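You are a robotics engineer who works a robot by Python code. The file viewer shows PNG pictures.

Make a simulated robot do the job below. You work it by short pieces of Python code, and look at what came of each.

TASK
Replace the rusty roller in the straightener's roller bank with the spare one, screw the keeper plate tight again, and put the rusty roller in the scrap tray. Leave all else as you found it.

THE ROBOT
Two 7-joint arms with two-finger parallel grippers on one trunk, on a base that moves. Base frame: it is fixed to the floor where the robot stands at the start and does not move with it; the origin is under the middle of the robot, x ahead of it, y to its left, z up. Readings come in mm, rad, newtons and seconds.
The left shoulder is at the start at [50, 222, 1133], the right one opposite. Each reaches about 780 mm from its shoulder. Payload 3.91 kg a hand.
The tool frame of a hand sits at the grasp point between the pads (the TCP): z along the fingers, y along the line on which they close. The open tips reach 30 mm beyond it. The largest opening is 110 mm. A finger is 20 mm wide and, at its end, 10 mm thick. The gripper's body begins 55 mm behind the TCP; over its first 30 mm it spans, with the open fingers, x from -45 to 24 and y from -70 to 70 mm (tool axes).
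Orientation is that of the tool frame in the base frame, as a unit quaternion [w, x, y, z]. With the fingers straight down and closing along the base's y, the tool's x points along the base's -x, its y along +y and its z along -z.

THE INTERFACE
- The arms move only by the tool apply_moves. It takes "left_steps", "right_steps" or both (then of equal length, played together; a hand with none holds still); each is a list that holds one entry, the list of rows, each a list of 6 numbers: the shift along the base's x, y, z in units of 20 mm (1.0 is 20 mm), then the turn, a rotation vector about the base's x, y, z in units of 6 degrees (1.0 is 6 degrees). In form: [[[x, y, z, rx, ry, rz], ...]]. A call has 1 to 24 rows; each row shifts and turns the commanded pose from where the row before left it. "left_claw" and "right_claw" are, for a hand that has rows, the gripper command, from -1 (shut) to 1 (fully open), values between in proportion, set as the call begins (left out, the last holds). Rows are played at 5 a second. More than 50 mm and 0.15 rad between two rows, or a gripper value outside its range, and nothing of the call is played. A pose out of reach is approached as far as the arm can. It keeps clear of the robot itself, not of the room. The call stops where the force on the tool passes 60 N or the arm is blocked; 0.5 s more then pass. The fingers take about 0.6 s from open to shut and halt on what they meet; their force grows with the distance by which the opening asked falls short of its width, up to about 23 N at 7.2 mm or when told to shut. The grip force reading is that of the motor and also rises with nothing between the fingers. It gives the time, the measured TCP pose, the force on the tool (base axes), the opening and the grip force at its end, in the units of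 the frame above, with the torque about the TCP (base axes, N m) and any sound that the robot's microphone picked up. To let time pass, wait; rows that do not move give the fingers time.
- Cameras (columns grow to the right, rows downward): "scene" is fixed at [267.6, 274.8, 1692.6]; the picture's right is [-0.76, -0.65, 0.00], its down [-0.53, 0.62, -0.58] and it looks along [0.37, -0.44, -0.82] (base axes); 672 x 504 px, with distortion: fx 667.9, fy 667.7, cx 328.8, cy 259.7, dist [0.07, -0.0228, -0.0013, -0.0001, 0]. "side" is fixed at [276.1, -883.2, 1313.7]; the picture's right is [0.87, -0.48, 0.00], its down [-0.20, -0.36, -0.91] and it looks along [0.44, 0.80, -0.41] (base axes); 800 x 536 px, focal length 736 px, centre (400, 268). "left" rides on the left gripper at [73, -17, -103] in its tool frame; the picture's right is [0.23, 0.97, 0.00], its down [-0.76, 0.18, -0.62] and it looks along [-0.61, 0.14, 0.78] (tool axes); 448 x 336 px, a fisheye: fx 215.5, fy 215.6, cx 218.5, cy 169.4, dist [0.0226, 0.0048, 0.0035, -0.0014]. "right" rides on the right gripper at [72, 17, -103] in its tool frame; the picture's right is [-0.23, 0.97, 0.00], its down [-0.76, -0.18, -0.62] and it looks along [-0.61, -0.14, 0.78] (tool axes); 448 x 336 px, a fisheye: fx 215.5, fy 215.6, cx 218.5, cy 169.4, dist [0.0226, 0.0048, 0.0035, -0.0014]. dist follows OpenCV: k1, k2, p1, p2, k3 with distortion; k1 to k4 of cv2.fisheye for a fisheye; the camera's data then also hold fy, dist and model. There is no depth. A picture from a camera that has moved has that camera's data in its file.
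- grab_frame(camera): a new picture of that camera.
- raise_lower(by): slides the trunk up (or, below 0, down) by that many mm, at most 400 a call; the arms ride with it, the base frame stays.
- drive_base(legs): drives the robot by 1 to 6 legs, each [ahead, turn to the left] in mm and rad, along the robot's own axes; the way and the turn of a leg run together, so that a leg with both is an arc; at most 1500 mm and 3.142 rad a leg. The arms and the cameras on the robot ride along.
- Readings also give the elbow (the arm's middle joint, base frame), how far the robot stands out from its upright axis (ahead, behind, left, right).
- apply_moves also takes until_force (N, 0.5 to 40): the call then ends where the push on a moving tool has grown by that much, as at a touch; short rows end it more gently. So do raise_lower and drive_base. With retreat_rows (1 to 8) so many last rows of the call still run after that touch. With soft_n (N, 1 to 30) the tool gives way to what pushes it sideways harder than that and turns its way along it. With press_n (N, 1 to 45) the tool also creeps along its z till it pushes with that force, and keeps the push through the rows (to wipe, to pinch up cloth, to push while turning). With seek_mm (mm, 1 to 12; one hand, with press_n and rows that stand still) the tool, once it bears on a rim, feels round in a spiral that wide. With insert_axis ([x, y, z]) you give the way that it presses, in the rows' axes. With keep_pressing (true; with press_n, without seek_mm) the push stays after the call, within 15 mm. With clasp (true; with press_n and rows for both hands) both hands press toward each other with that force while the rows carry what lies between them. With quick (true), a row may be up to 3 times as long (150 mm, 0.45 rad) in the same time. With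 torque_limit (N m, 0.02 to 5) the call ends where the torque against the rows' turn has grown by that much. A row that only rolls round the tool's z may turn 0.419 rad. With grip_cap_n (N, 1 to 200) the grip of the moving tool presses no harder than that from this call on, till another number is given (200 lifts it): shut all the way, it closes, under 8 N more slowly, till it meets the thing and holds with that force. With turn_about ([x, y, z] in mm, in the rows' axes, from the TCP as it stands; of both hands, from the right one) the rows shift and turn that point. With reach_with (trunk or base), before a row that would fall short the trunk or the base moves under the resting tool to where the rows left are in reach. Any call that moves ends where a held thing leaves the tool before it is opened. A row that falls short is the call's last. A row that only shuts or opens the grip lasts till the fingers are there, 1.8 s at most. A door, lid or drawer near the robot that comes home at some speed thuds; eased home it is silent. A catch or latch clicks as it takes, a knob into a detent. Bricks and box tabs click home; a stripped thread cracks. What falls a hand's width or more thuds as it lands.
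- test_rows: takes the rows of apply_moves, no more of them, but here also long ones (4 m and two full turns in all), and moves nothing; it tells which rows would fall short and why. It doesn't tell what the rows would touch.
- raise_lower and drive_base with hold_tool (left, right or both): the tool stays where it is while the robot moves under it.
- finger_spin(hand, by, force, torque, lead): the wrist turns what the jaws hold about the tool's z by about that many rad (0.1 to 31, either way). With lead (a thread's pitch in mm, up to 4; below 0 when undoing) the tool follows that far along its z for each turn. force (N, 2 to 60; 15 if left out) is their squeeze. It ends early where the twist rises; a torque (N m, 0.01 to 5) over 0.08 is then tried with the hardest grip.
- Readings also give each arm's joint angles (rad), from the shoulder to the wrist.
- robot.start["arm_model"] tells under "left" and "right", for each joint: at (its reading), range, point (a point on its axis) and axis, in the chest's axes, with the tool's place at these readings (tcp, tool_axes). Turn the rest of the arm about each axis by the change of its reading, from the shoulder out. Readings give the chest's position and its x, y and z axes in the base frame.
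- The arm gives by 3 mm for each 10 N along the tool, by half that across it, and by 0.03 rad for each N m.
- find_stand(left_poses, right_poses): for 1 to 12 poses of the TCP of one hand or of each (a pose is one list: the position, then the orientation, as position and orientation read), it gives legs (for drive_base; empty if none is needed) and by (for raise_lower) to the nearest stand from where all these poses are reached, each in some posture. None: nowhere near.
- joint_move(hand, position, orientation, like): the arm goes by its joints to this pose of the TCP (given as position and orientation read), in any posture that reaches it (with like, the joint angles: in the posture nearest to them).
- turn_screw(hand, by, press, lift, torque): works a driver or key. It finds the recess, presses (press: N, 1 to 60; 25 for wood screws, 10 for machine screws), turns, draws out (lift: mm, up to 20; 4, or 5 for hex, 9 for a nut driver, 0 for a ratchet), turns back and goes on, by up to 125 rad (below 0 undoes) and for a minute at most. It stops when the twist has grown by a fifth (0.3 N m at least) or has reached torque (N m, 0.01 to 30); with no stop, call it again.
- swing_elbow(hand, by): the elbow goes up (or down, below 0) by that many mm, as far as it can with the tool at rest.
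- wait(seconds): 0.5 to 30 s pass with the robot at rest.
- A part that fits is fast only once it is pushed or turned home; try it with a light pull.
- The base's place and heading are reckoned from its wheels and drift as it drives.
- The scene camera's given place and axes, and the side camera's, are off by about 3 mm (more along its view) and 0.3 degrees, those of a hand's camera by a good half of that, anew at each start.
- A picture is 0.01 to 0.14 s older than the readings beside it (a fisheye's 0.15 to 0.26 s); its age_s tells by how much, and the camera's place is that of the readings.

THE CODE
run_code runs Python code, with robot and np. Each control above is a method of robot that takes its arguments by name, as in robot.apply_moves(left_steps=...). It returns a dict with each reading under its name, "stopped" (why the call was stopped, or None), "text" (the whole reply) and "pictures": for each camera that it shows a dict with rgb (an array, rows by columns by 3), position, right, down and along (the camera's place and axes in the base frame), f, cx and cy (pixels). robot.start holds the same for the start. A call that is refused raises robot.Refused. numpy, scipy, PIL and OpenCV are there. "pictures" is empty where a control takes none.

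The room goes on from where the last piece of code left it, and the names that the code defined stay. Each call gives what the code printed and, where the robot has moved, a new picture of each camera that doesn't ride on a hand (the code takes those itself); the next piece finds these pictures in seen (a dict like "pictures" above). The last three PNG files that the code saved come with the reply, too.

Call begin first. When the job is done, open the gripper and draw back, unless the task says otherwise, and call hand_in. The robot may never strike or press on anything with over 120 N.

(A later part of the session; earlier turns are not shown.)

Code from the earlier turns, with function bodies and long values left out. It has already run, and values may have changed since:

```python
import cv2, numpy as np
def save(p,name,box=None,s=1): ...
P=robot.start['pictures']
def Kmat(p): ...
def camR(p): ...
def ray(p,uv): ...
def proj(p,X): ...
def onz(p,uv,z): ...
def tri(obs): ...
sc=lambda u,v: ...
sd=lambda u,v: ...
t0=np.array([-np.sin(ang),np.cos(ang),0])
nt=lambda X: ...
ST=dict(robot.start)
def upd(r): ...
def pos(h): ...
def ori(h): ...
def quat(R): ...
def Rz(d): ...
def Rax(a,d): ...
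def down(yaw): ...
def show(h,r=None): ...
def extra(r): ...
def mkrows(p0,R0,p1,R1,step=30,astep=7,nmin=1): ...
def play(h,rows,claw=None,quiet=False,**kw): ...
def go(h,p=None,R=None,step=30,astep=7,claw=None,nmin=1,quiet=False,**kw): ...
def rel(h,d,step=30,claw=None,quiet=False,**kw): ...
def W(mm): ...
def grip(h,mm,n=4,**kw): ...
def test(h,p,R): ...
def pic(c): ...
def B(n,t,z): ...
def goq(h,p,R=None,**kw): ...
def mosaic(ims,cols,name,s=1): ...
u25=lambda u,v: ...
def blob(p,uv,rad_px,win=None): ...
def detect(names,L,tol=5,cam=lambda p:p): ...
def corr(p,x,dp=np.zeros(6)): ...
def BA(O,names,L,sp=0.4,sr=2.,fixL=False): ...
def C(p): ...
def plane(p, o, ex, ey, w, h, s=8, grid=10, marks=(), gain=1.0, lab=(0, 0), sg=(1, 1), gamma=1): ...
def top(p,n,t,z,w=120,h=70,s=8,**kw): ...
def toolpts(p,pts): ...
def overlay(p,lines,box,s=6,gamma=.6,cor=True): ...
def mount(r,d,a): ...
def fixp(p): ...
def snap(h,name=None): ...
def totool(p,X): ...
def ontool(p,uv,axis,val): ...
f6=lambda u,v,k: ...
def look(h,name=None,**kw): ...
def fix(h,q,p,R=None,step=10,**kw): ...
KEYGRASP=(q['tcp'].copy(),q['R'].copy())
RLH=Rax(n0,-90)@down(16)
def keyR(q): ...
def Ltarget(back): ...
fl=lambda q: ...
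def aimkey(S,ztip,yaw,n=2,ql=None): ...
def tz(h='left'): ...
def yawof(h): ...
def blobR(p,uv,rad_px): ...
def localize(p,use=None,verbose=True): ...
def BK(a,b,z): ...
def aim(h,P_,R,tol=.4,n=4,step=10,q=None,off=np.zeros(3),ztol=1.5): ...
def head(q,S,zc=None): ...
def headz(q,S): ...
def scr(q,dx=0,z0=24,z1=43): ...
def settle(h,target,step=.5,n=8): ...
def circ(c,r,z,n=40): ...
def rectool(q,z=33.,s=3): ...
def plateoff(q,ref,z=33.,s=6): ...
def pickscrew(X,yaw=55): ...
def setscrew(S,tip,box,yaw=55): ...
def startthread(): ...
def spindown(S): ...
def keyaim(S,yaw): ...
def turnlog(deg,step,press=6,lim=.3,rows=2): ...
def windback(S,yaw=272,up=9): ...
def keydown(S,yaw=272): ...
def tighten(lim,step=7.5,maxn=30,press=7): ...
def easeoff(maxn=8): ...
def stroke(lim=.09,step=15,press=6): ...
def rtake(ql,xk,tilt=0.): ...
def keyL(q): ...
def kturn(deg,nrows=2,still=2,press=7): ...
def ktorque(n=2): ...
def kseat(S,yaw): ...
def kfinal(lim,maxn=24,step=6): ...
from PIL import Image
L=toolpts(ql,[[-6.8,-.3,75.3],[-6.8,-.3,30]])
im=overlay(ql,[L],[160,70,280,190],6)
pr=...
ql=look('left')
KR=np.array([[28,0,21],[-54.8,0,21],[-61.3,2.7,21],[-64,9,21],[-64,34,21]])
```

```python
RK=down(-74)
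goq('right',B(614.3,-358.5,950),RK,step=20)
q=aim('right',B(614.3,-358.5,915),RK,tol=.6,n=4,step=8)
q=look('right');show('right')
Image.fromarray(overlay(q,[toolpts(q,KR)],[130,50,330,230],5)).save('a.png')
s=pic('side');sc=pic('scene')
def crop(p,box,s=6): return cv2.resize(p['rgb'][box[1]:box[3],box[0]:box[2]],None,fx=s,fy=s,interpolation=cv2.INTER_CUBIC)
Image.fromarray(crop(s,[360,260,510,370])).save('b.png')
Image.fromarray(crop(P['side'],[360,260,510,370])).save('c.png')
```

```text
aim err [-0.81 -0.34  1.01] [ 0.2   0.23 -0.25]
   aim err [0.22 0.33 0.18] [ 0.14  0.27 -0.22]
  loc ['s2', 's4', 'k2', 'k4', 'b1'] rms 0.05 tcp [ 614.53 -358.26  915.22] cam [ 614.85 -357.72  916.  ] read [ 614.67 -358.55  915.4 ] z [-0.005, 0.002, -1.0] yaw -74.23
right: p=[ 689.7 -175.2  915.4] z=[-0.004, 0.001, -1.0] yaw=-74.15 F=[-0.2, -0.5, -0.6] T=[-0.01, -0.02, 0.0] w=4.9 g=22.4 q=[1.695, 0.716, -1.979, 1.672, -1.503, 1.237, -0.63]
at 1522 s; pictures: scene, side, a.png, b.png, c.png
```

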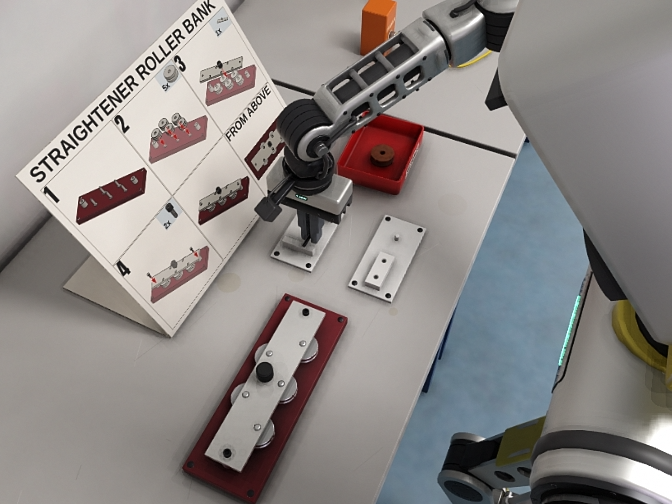

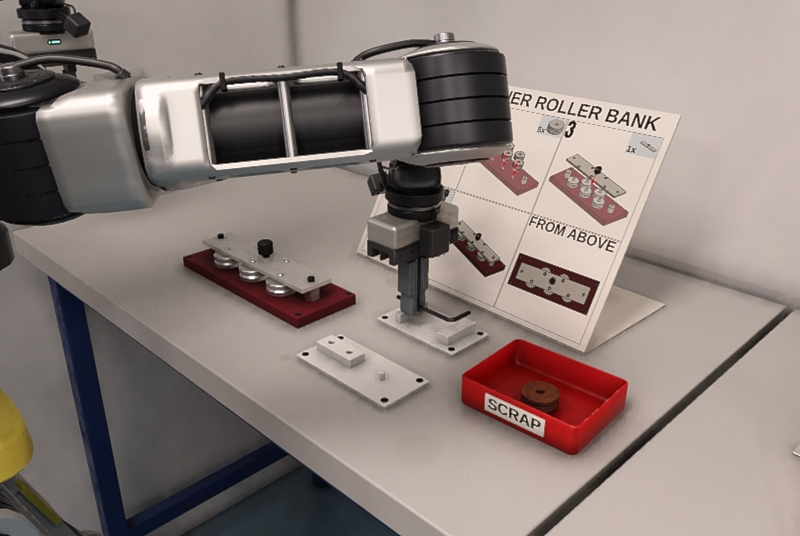

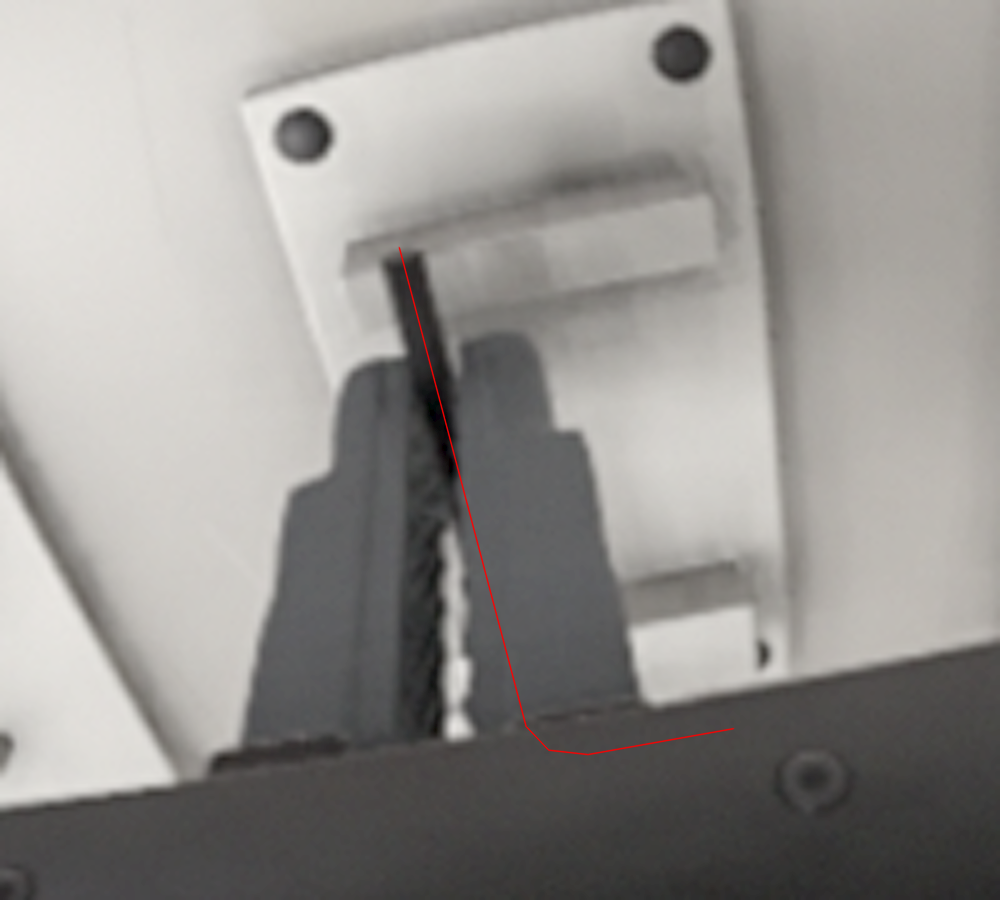

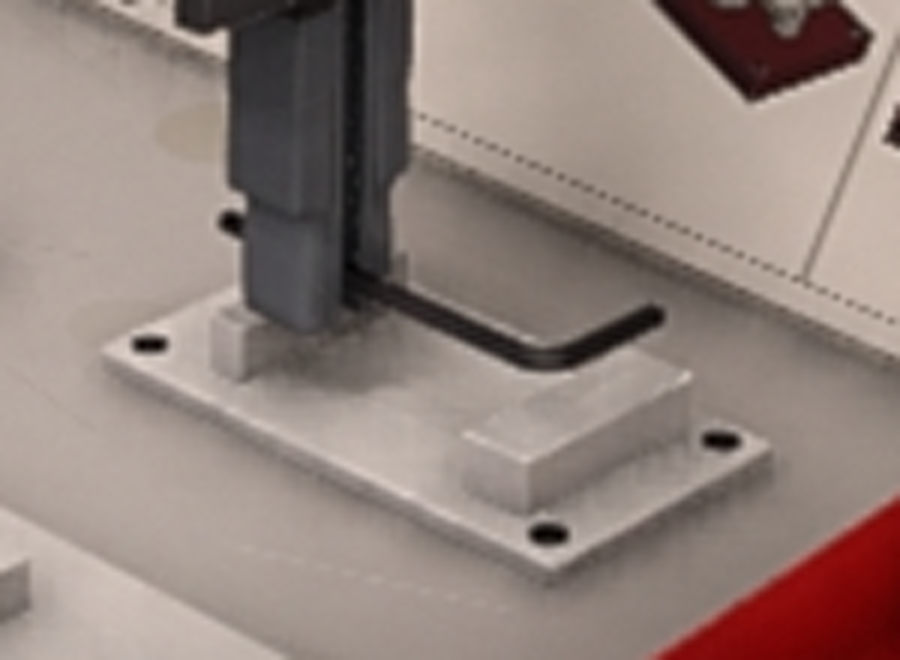

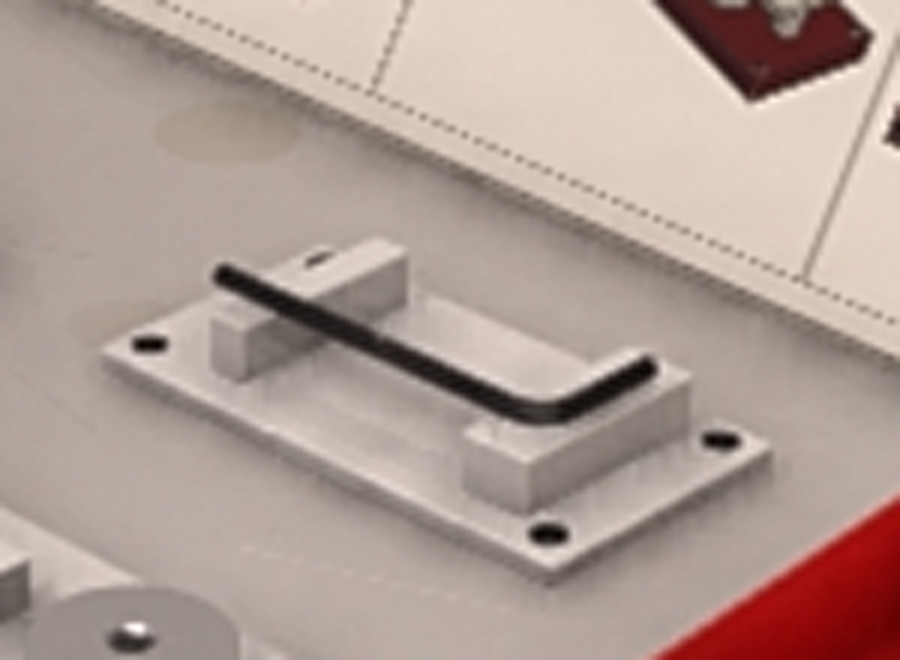

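```python
r=rel('right',[0,0,-8],step=2,until_force=2.5)
if not r.get('stopped'): r=rel('right',[0,0,-6.5],step=.5,until_force=2)
upd(robot.wait(seconds=.5));show('right')
q=look('right')
s=pic('side');Image.fromarray(crop(s,[360,260,510,370])).save('b.png')
Image.fromarray(overlay(q,[toolpts(q,KR)],[130,50,330,230],5)).save('a.png')
```

```text
>> right joints allow a turn about the tool's z of: [3.665, -2.269]
right: p=[ 690.2 -173.2  907.5] z=[-0.004, 0.001, -1.0] yaw=-74.15 F=[-0.5, -0.7, 0.1] T=[0.02, -0.02, -0.02] w=4.9 g=23.6 q=[1.677, 0.71, -1.983, 1.663, -1.513, 1.223, -0.63]
   >> right joints allow a turn about the tool's z of: [3.665, -2.269] | stopped in row 13 (right hand): the force on the tool changed by as much as was asked; the commanded pose now lies on the row's line, as far along as the tool got
right: p=[ 690.7 -175.2  902.2] z=[-0.004, 0.001, -1.0] yaw=-74.15 F=[-0.8, -0.2, -0.3] T=[-0.04, -0.04, 0.0] w=4.9 g=22.8 q=[1.667, 0.707, -1.986, 1.656, -1.52, 1.215, -0.63] STOPPED: stopped in row 13 (right hand): the force on the tool changed by as much as was asked; the commanded pose now lies on the row's line, as far along as the tool got
right: p=[ 690.7 -175.2  902.2] z=[-0.004, 0.001, -1.0] yaw=-74.15 F=[0.2, -0.7, 0.0] T=[0.0, 0.0, -0.01] w=4.9 g=23.0 q=[1.667, 0.707, -1.986, 1.656, -1.52, 1.215, -0.63]
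  loc ['s2', 's4', 'k2', 'k4', 'b1'] rms 0.06 tcp [ 615.32 -358.6   902.13] cam [ 615.39 -358.58  902.36] read [ 615.63 -358.83  902.3 ] z [-0.004, 0.002, -1.0] yaw -74.24
at 1528 s; pictures: scene, side, b.png, a.png
```

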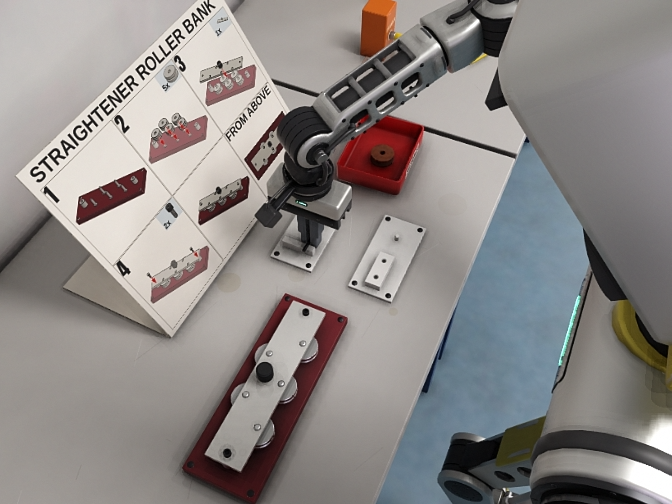

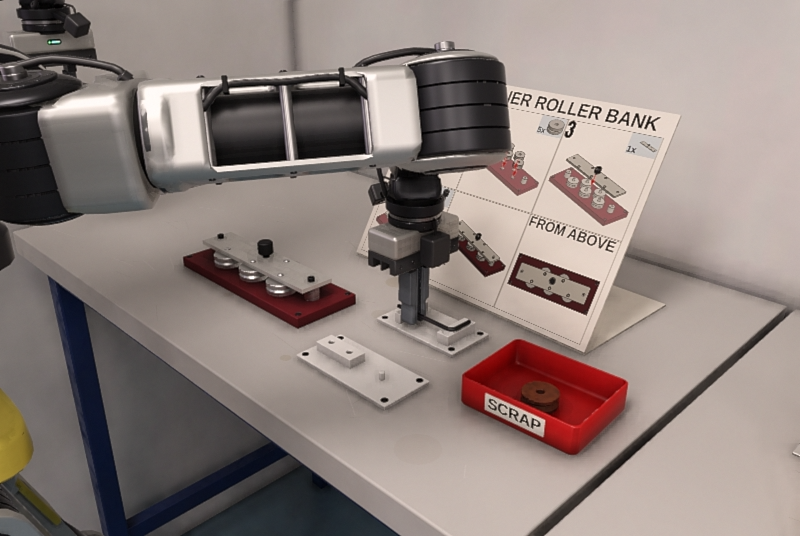

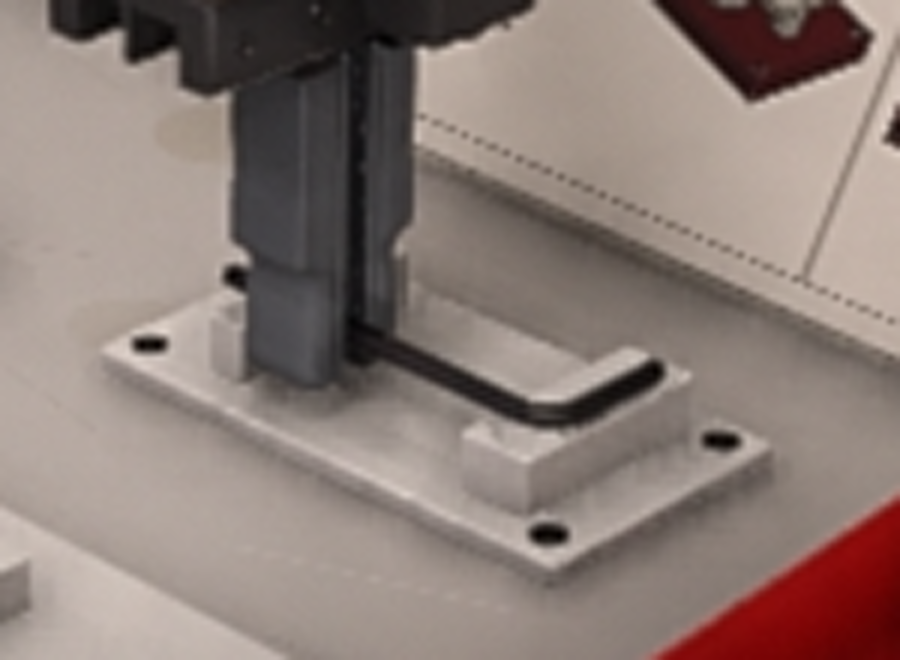

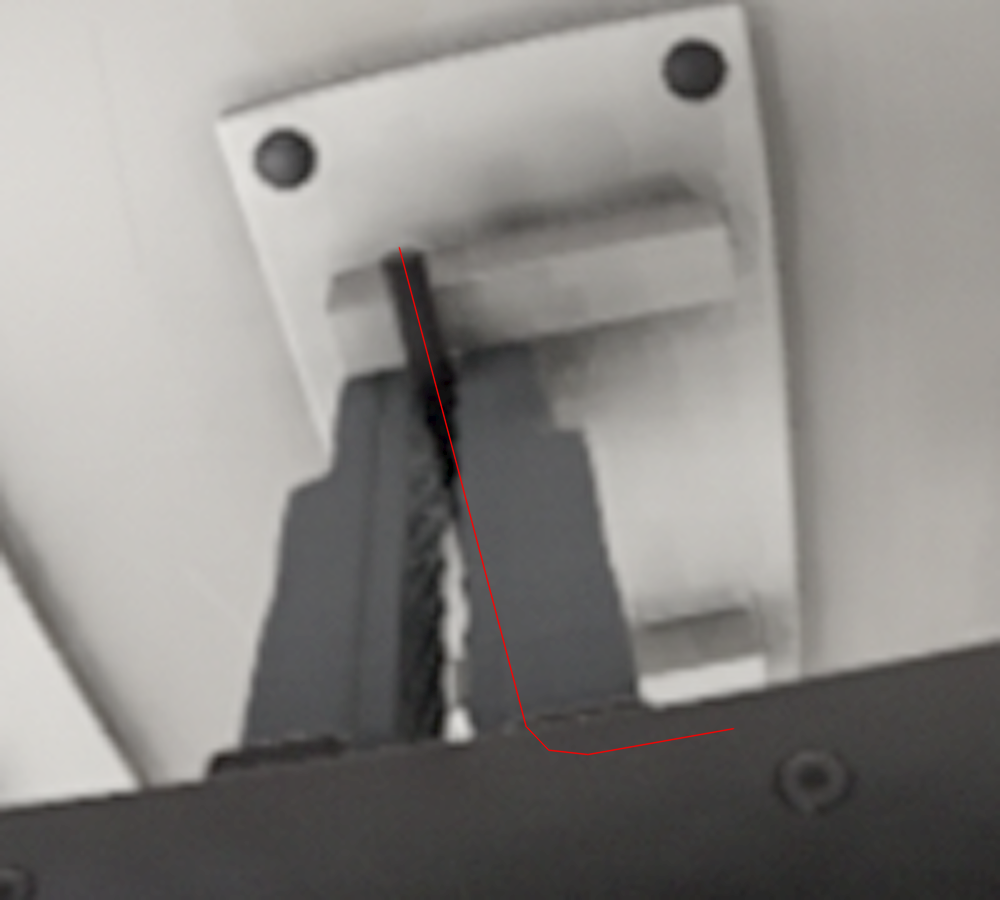

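```python
grip('right',10,n=4);grip('right',26,n=4)
r=rel('right',[0,0,25],step=4)
r=rel('right',[0,0,60],step=15)
q=look('right')
s=pic('side');Image.fromarray(crop(s,[360,260,510,370])).save('b.png')
Image.fromarray(q['rgb']).resize((896,672)).save('a.png')
```

```text
>> right joints allow a turn about the tool's z of: [3.665, -2.269]
right: p=[ 690.7 -175.2  902.3] z=[-0.002, 0.001, -1.0] yaw=-73.58 F=[0.1, -0.1, -0.3] T=[-0.03, 0.02, -0.01] w=9.4 g=0.1 q=[1.667, 0.707, -1.984, 1.656, -1.52, 1.215, -0.639]
   >> right joints allow a turn about the tool's z of: [3.665, -2.269]
right: p=[ 690.7 -175.2  902.3] z=[-0.002, 0.001, -1.0] yaw=-73.58 F=[0.3, 0.6, 0.2] T=[-0.03, -0.02, -0.01] w=26.3 g=0.0 q=[1.667, 0.707, -1.984, 1.656, -1.52, 1.215, -0.639]
   >> right joints allow a turn about the tool's z of: [3.665, -2.269]
right: p=[ 689.3 -172.8  926.7] z=[-0.002, 0.001, -1.0] yaw=-73.58 F=[0.1, -0.5, 0.9] T=[0.02, 0.02, -0.01] w=26.3 g=0.2 q=[1.71, 0.723, -1.96, 1.681, -1.491, 1.267, -0.637]
   >> right joints allow a turn about the tool's z of: [3.665, -2.269]
right: p=[ 692.2 -175.   986.5] z=[-0.002, 0.001, -1.0] yaw=-73.74 F=[0.4, -0.1, 0.0] T=[0.01, 0.03, 0.03] w=26.3 g=0.0 q=[1.81, 0.745, -1.897, 1.696, -1.41, 1.391, -0.654]
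  loc ['s1', 's2', 's4', 'k2', 'k4', 'b1'] rms 0.06 tcp [ 615.59 -358.5   987.28] cam [ 613.8  -358.23  987.79] read [ 617.02 -358.7   986.2 ] z [-0.002, 0.001, -1.0] yaw -73.70
at 1534 s; pictures: scene, side, b.png, a.png
```

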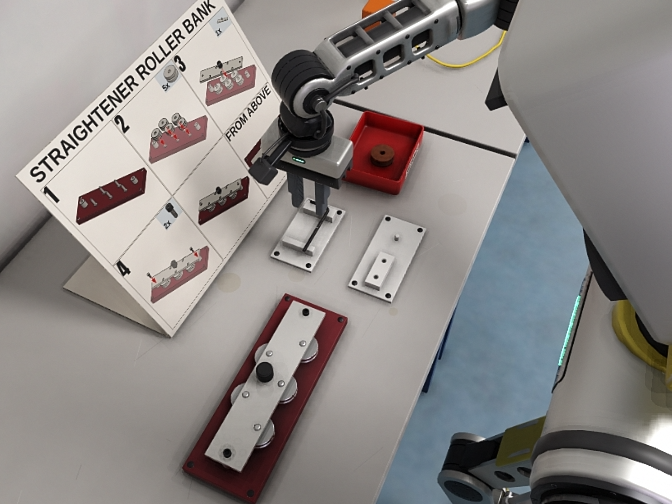

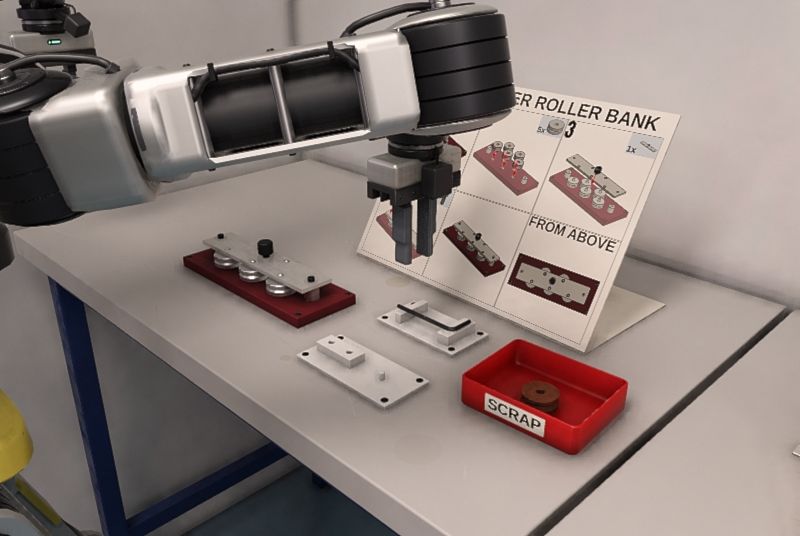

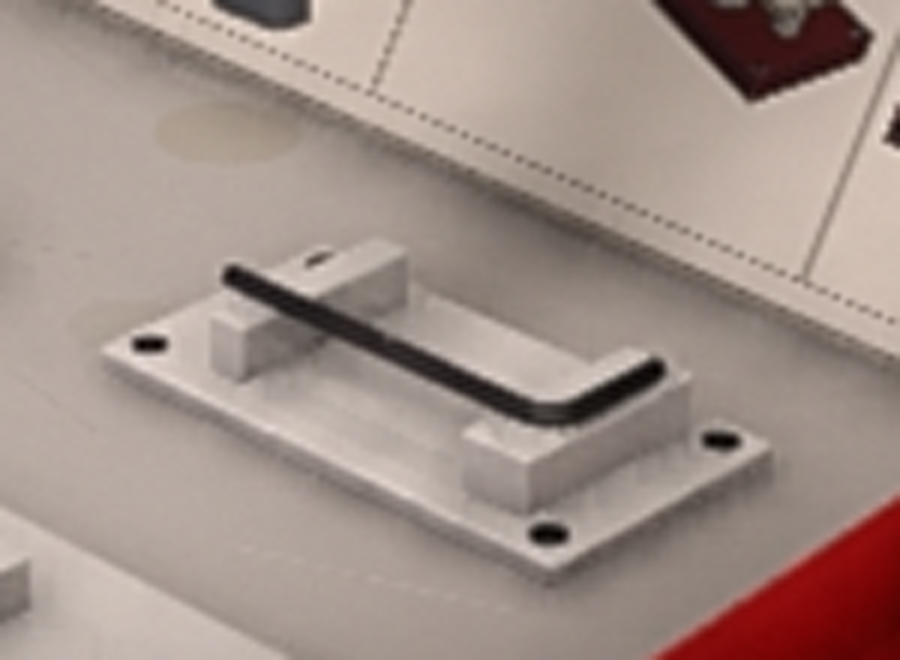

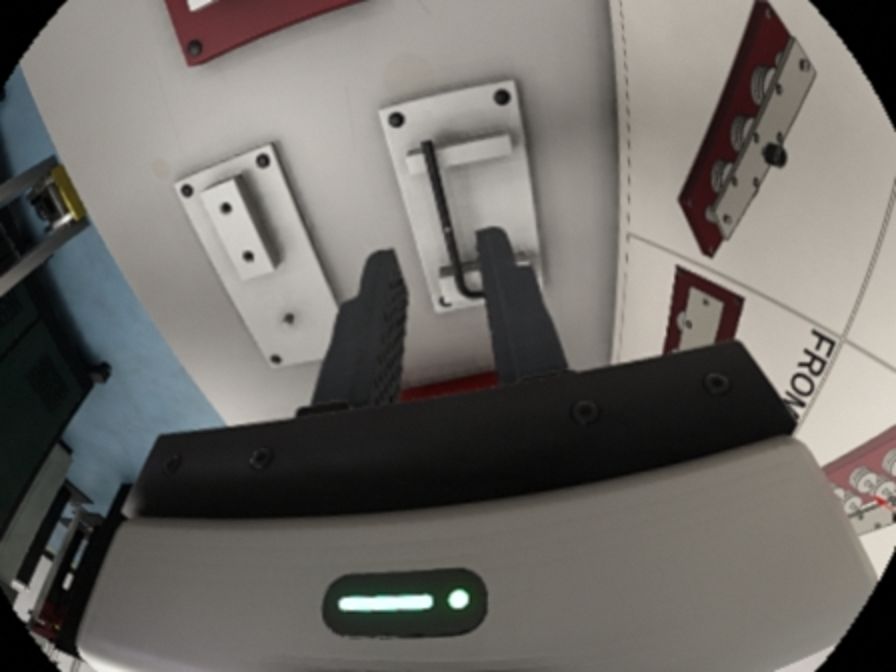

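```python
goq('right',B(540,-400,1070),down(-74))
goq('right',B(390,-480,1100),down(-74),claw=1);show('right')
goq('left',B(390,220,1100),down(100),claw=1);show('left')
upd(robot.wait(seconds=3))
s=pic('side');sc=pic('scene')
Image.fromarray(np.vstack([crop(P['side'],[170,210,400,340],5),crop(s,[170,210,400,340],5)])).save('a.png')
Image.fromarray(np.hstack([crop(P['scene'],[160,90,440,504],2),crop(sc,[160,90,440,504],2)])).save('b.png')
Image.fromarray(np.vstack([P['side']['rgb'],s['rgb']])).save('c.png')
```

```text
right: p=[ 506.3 -354.4 1100.9] z=[0.003, 0.0, -1.0] yaw=-74.06 F=[0.0, -0.4, -0.4] T=[0.01, 0.03, 0.02] w=109.8 g=0.2 q=[2.201, 1.593, -1.656, 2.445, -1.143, 1.92, -0.628]
left: p=[ 312.7  319.4 1098.9] z=[0.008, 0.004, -1.0] yaw=99.98 F=[-0.3, -0.5, -0.4] T=[0.02, 0.02, -0.01] w=109.8 g=0.0 q=[1.614, 1.765, -1.147, 2.3, -1.257, 1.915, -1.101]
at 1541 s; pictures: scene, side, a.png, b.png, c.png
```

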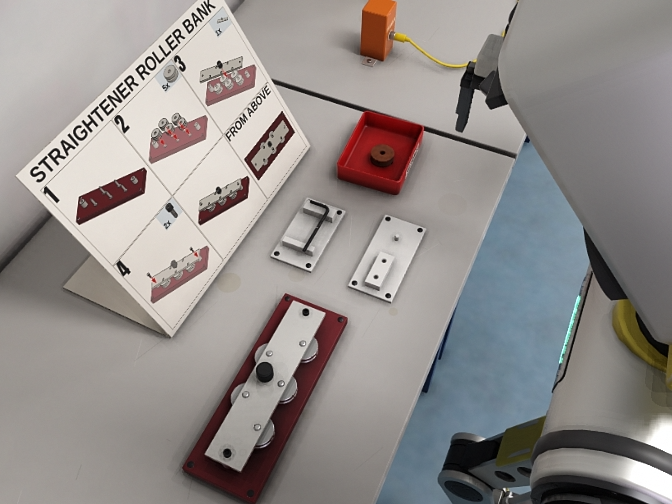

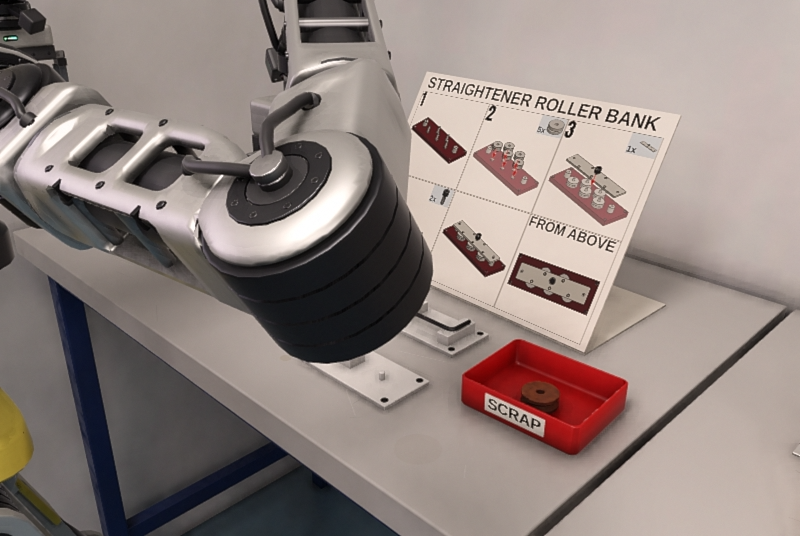

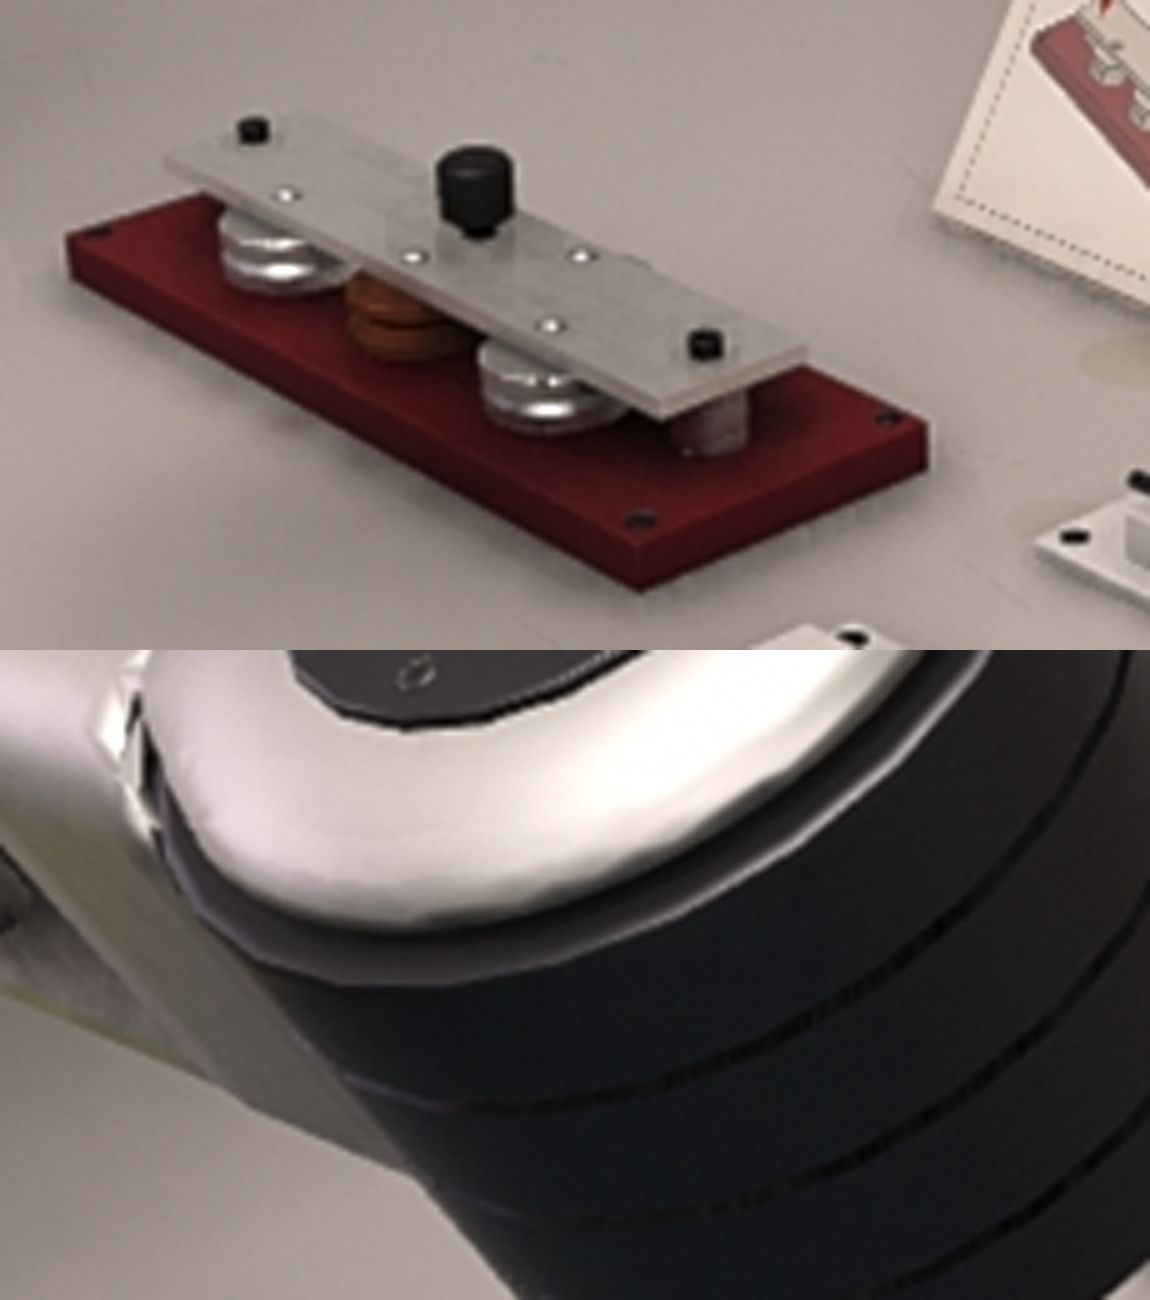

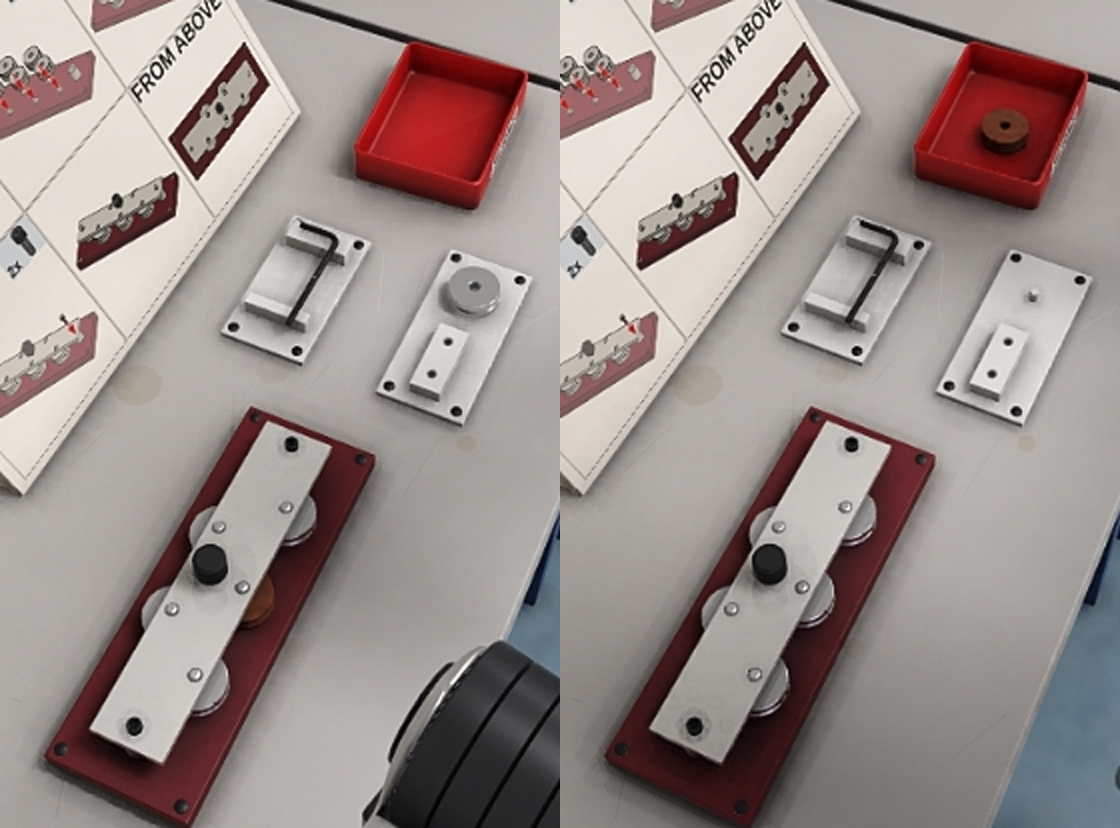

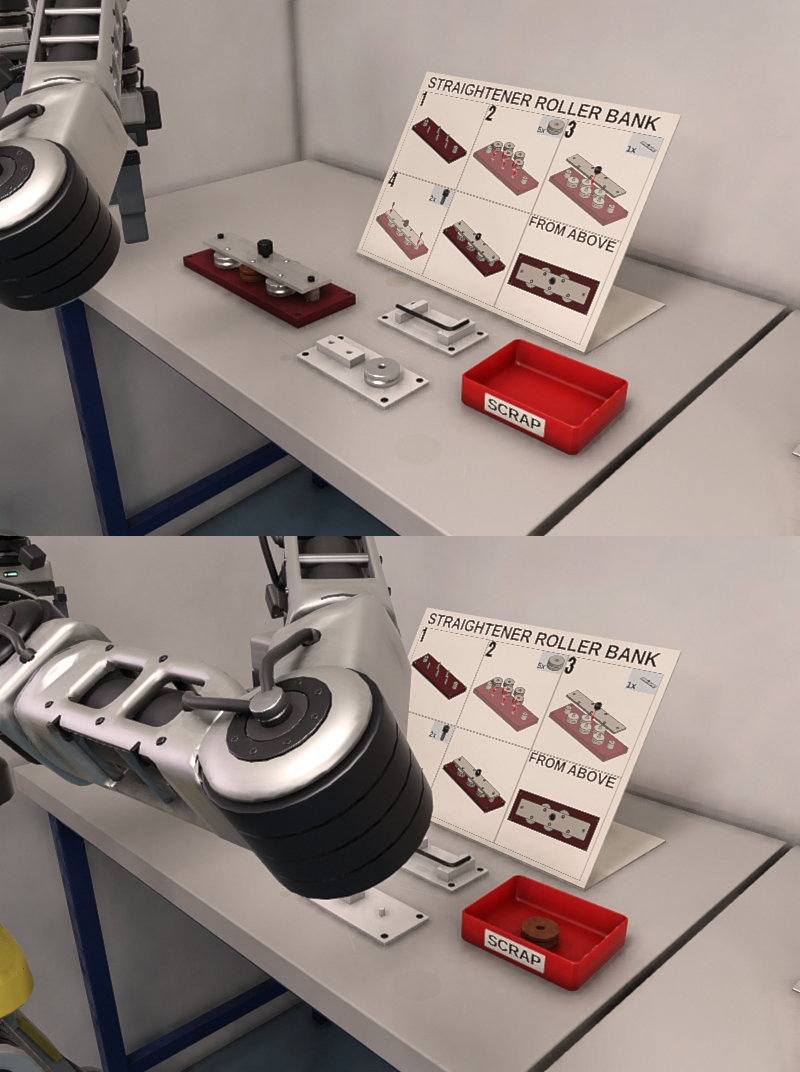

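```python
goq('right',B(540,-400,1070),down(-74))
s=pic('side')
a=crop(P['side'],[170,210,400,340],5);b=crop(s,[170,210,400,340],5)
Image.fromarray(np.vstack([a,b])).save('a.png')
def cen(p,c,r=6):
    g=p['rgb'][c[1]-r:c[1]+r+1,c[0]-r:c[0]+r+1].astype(float).mean(2)
    hi=np.percentile(g,70);w=np.clip(hi*.7-g,0,None);yy,xx=np.mgrid[-r:r+1,-r:r+1]
    return np.round([c[0]+(w*xx).sum()/w.sum(),c[1]+(w*yy).sum()/w.sum()],2)
for nm,c,r_ in [('left screw',(220,236),5),('right screw',(311,279),6),('knob',(265,248),12)]:
    print(nm,cen(P['side'],c,r_),cen(s,c,r_))
goq('right',B(390,-480,1100),down(-74),claw=1);show('right')
```

```text
left screw [220.35 235.91] [220.35 236.  ]
right screw [310.71 278.72] [310.74 278.77]
knob [264.85 248.23] [265.07 248.11]
right: p=[ 506.3 -354.7 1100.1] z=[0.005, 0.004, -1.0] yaw=-73.90 F=[-0.6, 0.4, 0.6] T=[0.02, -0.02, -0.01] w=109.8 g=0.0 q=[2.213, 1.604, -1.667, 2.452, -1.148, 1.918, -0.634]
at 1544 s; pictures: scene, side, a.png
```

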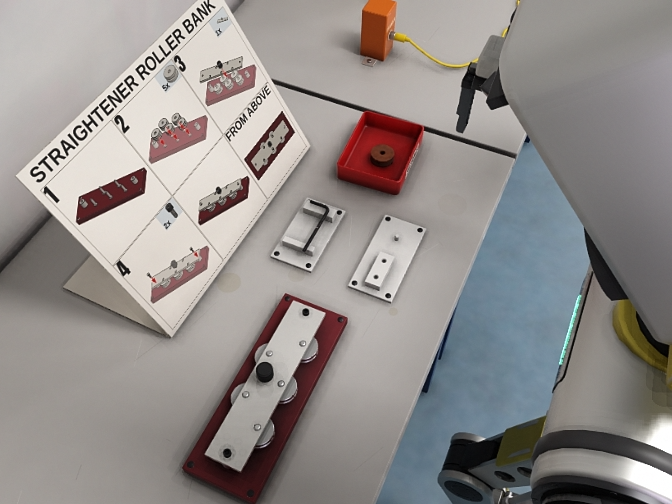

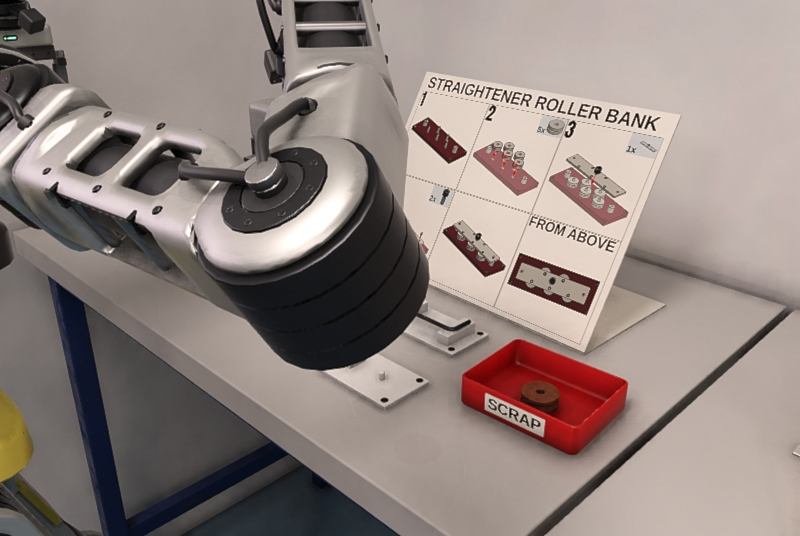

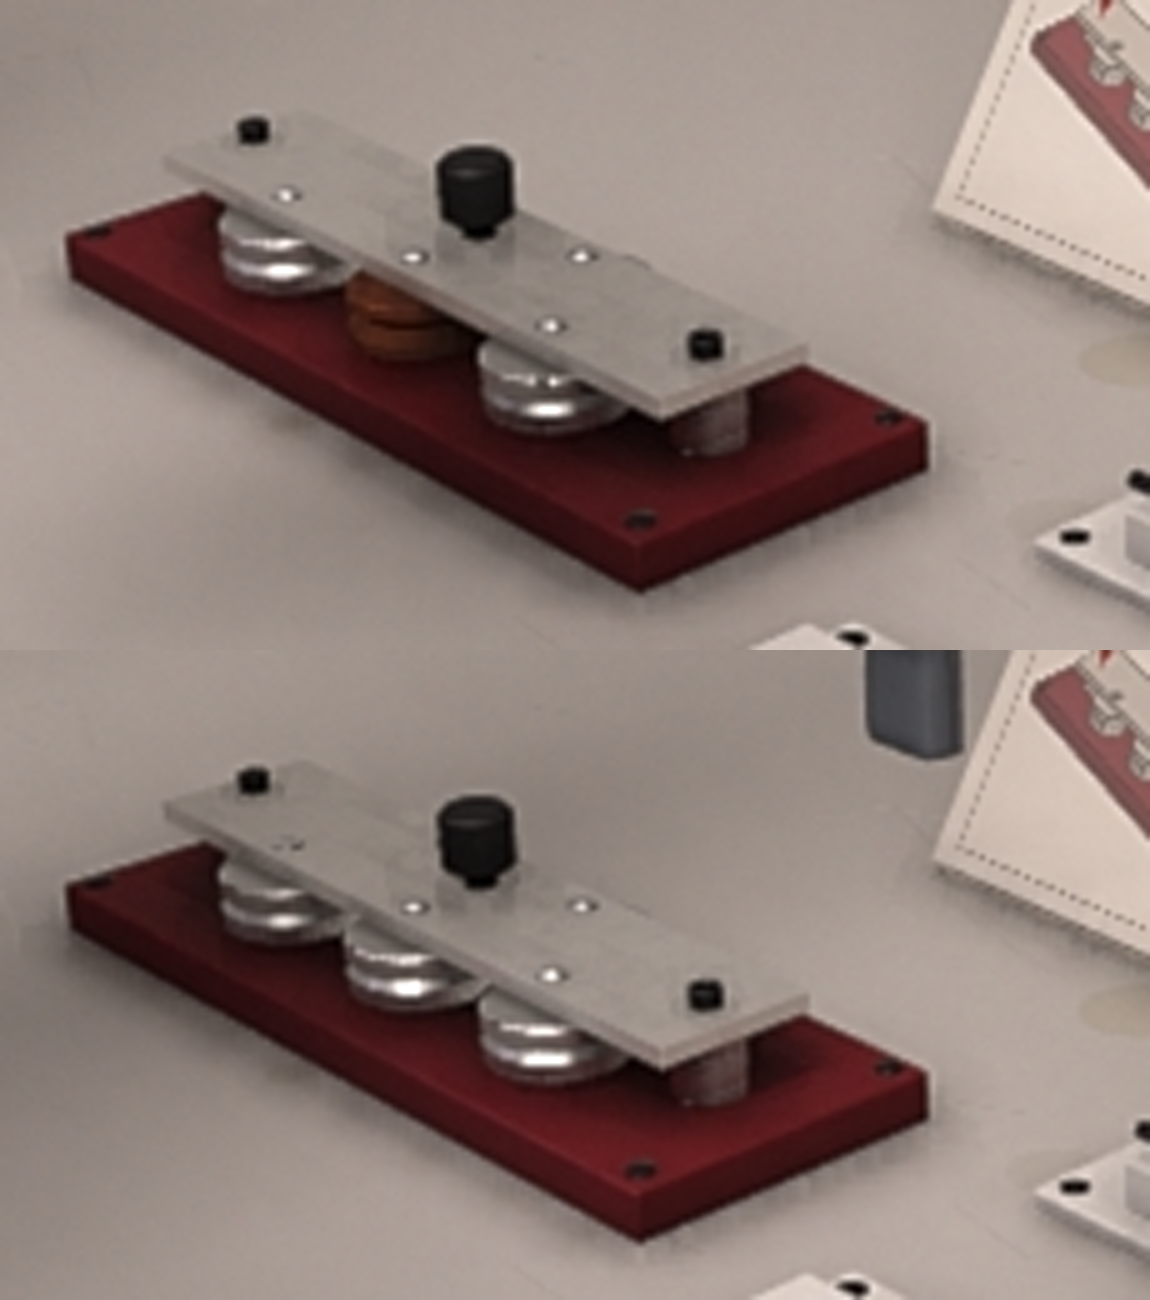

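Request:
hand_in()

```text
Handed in.
```

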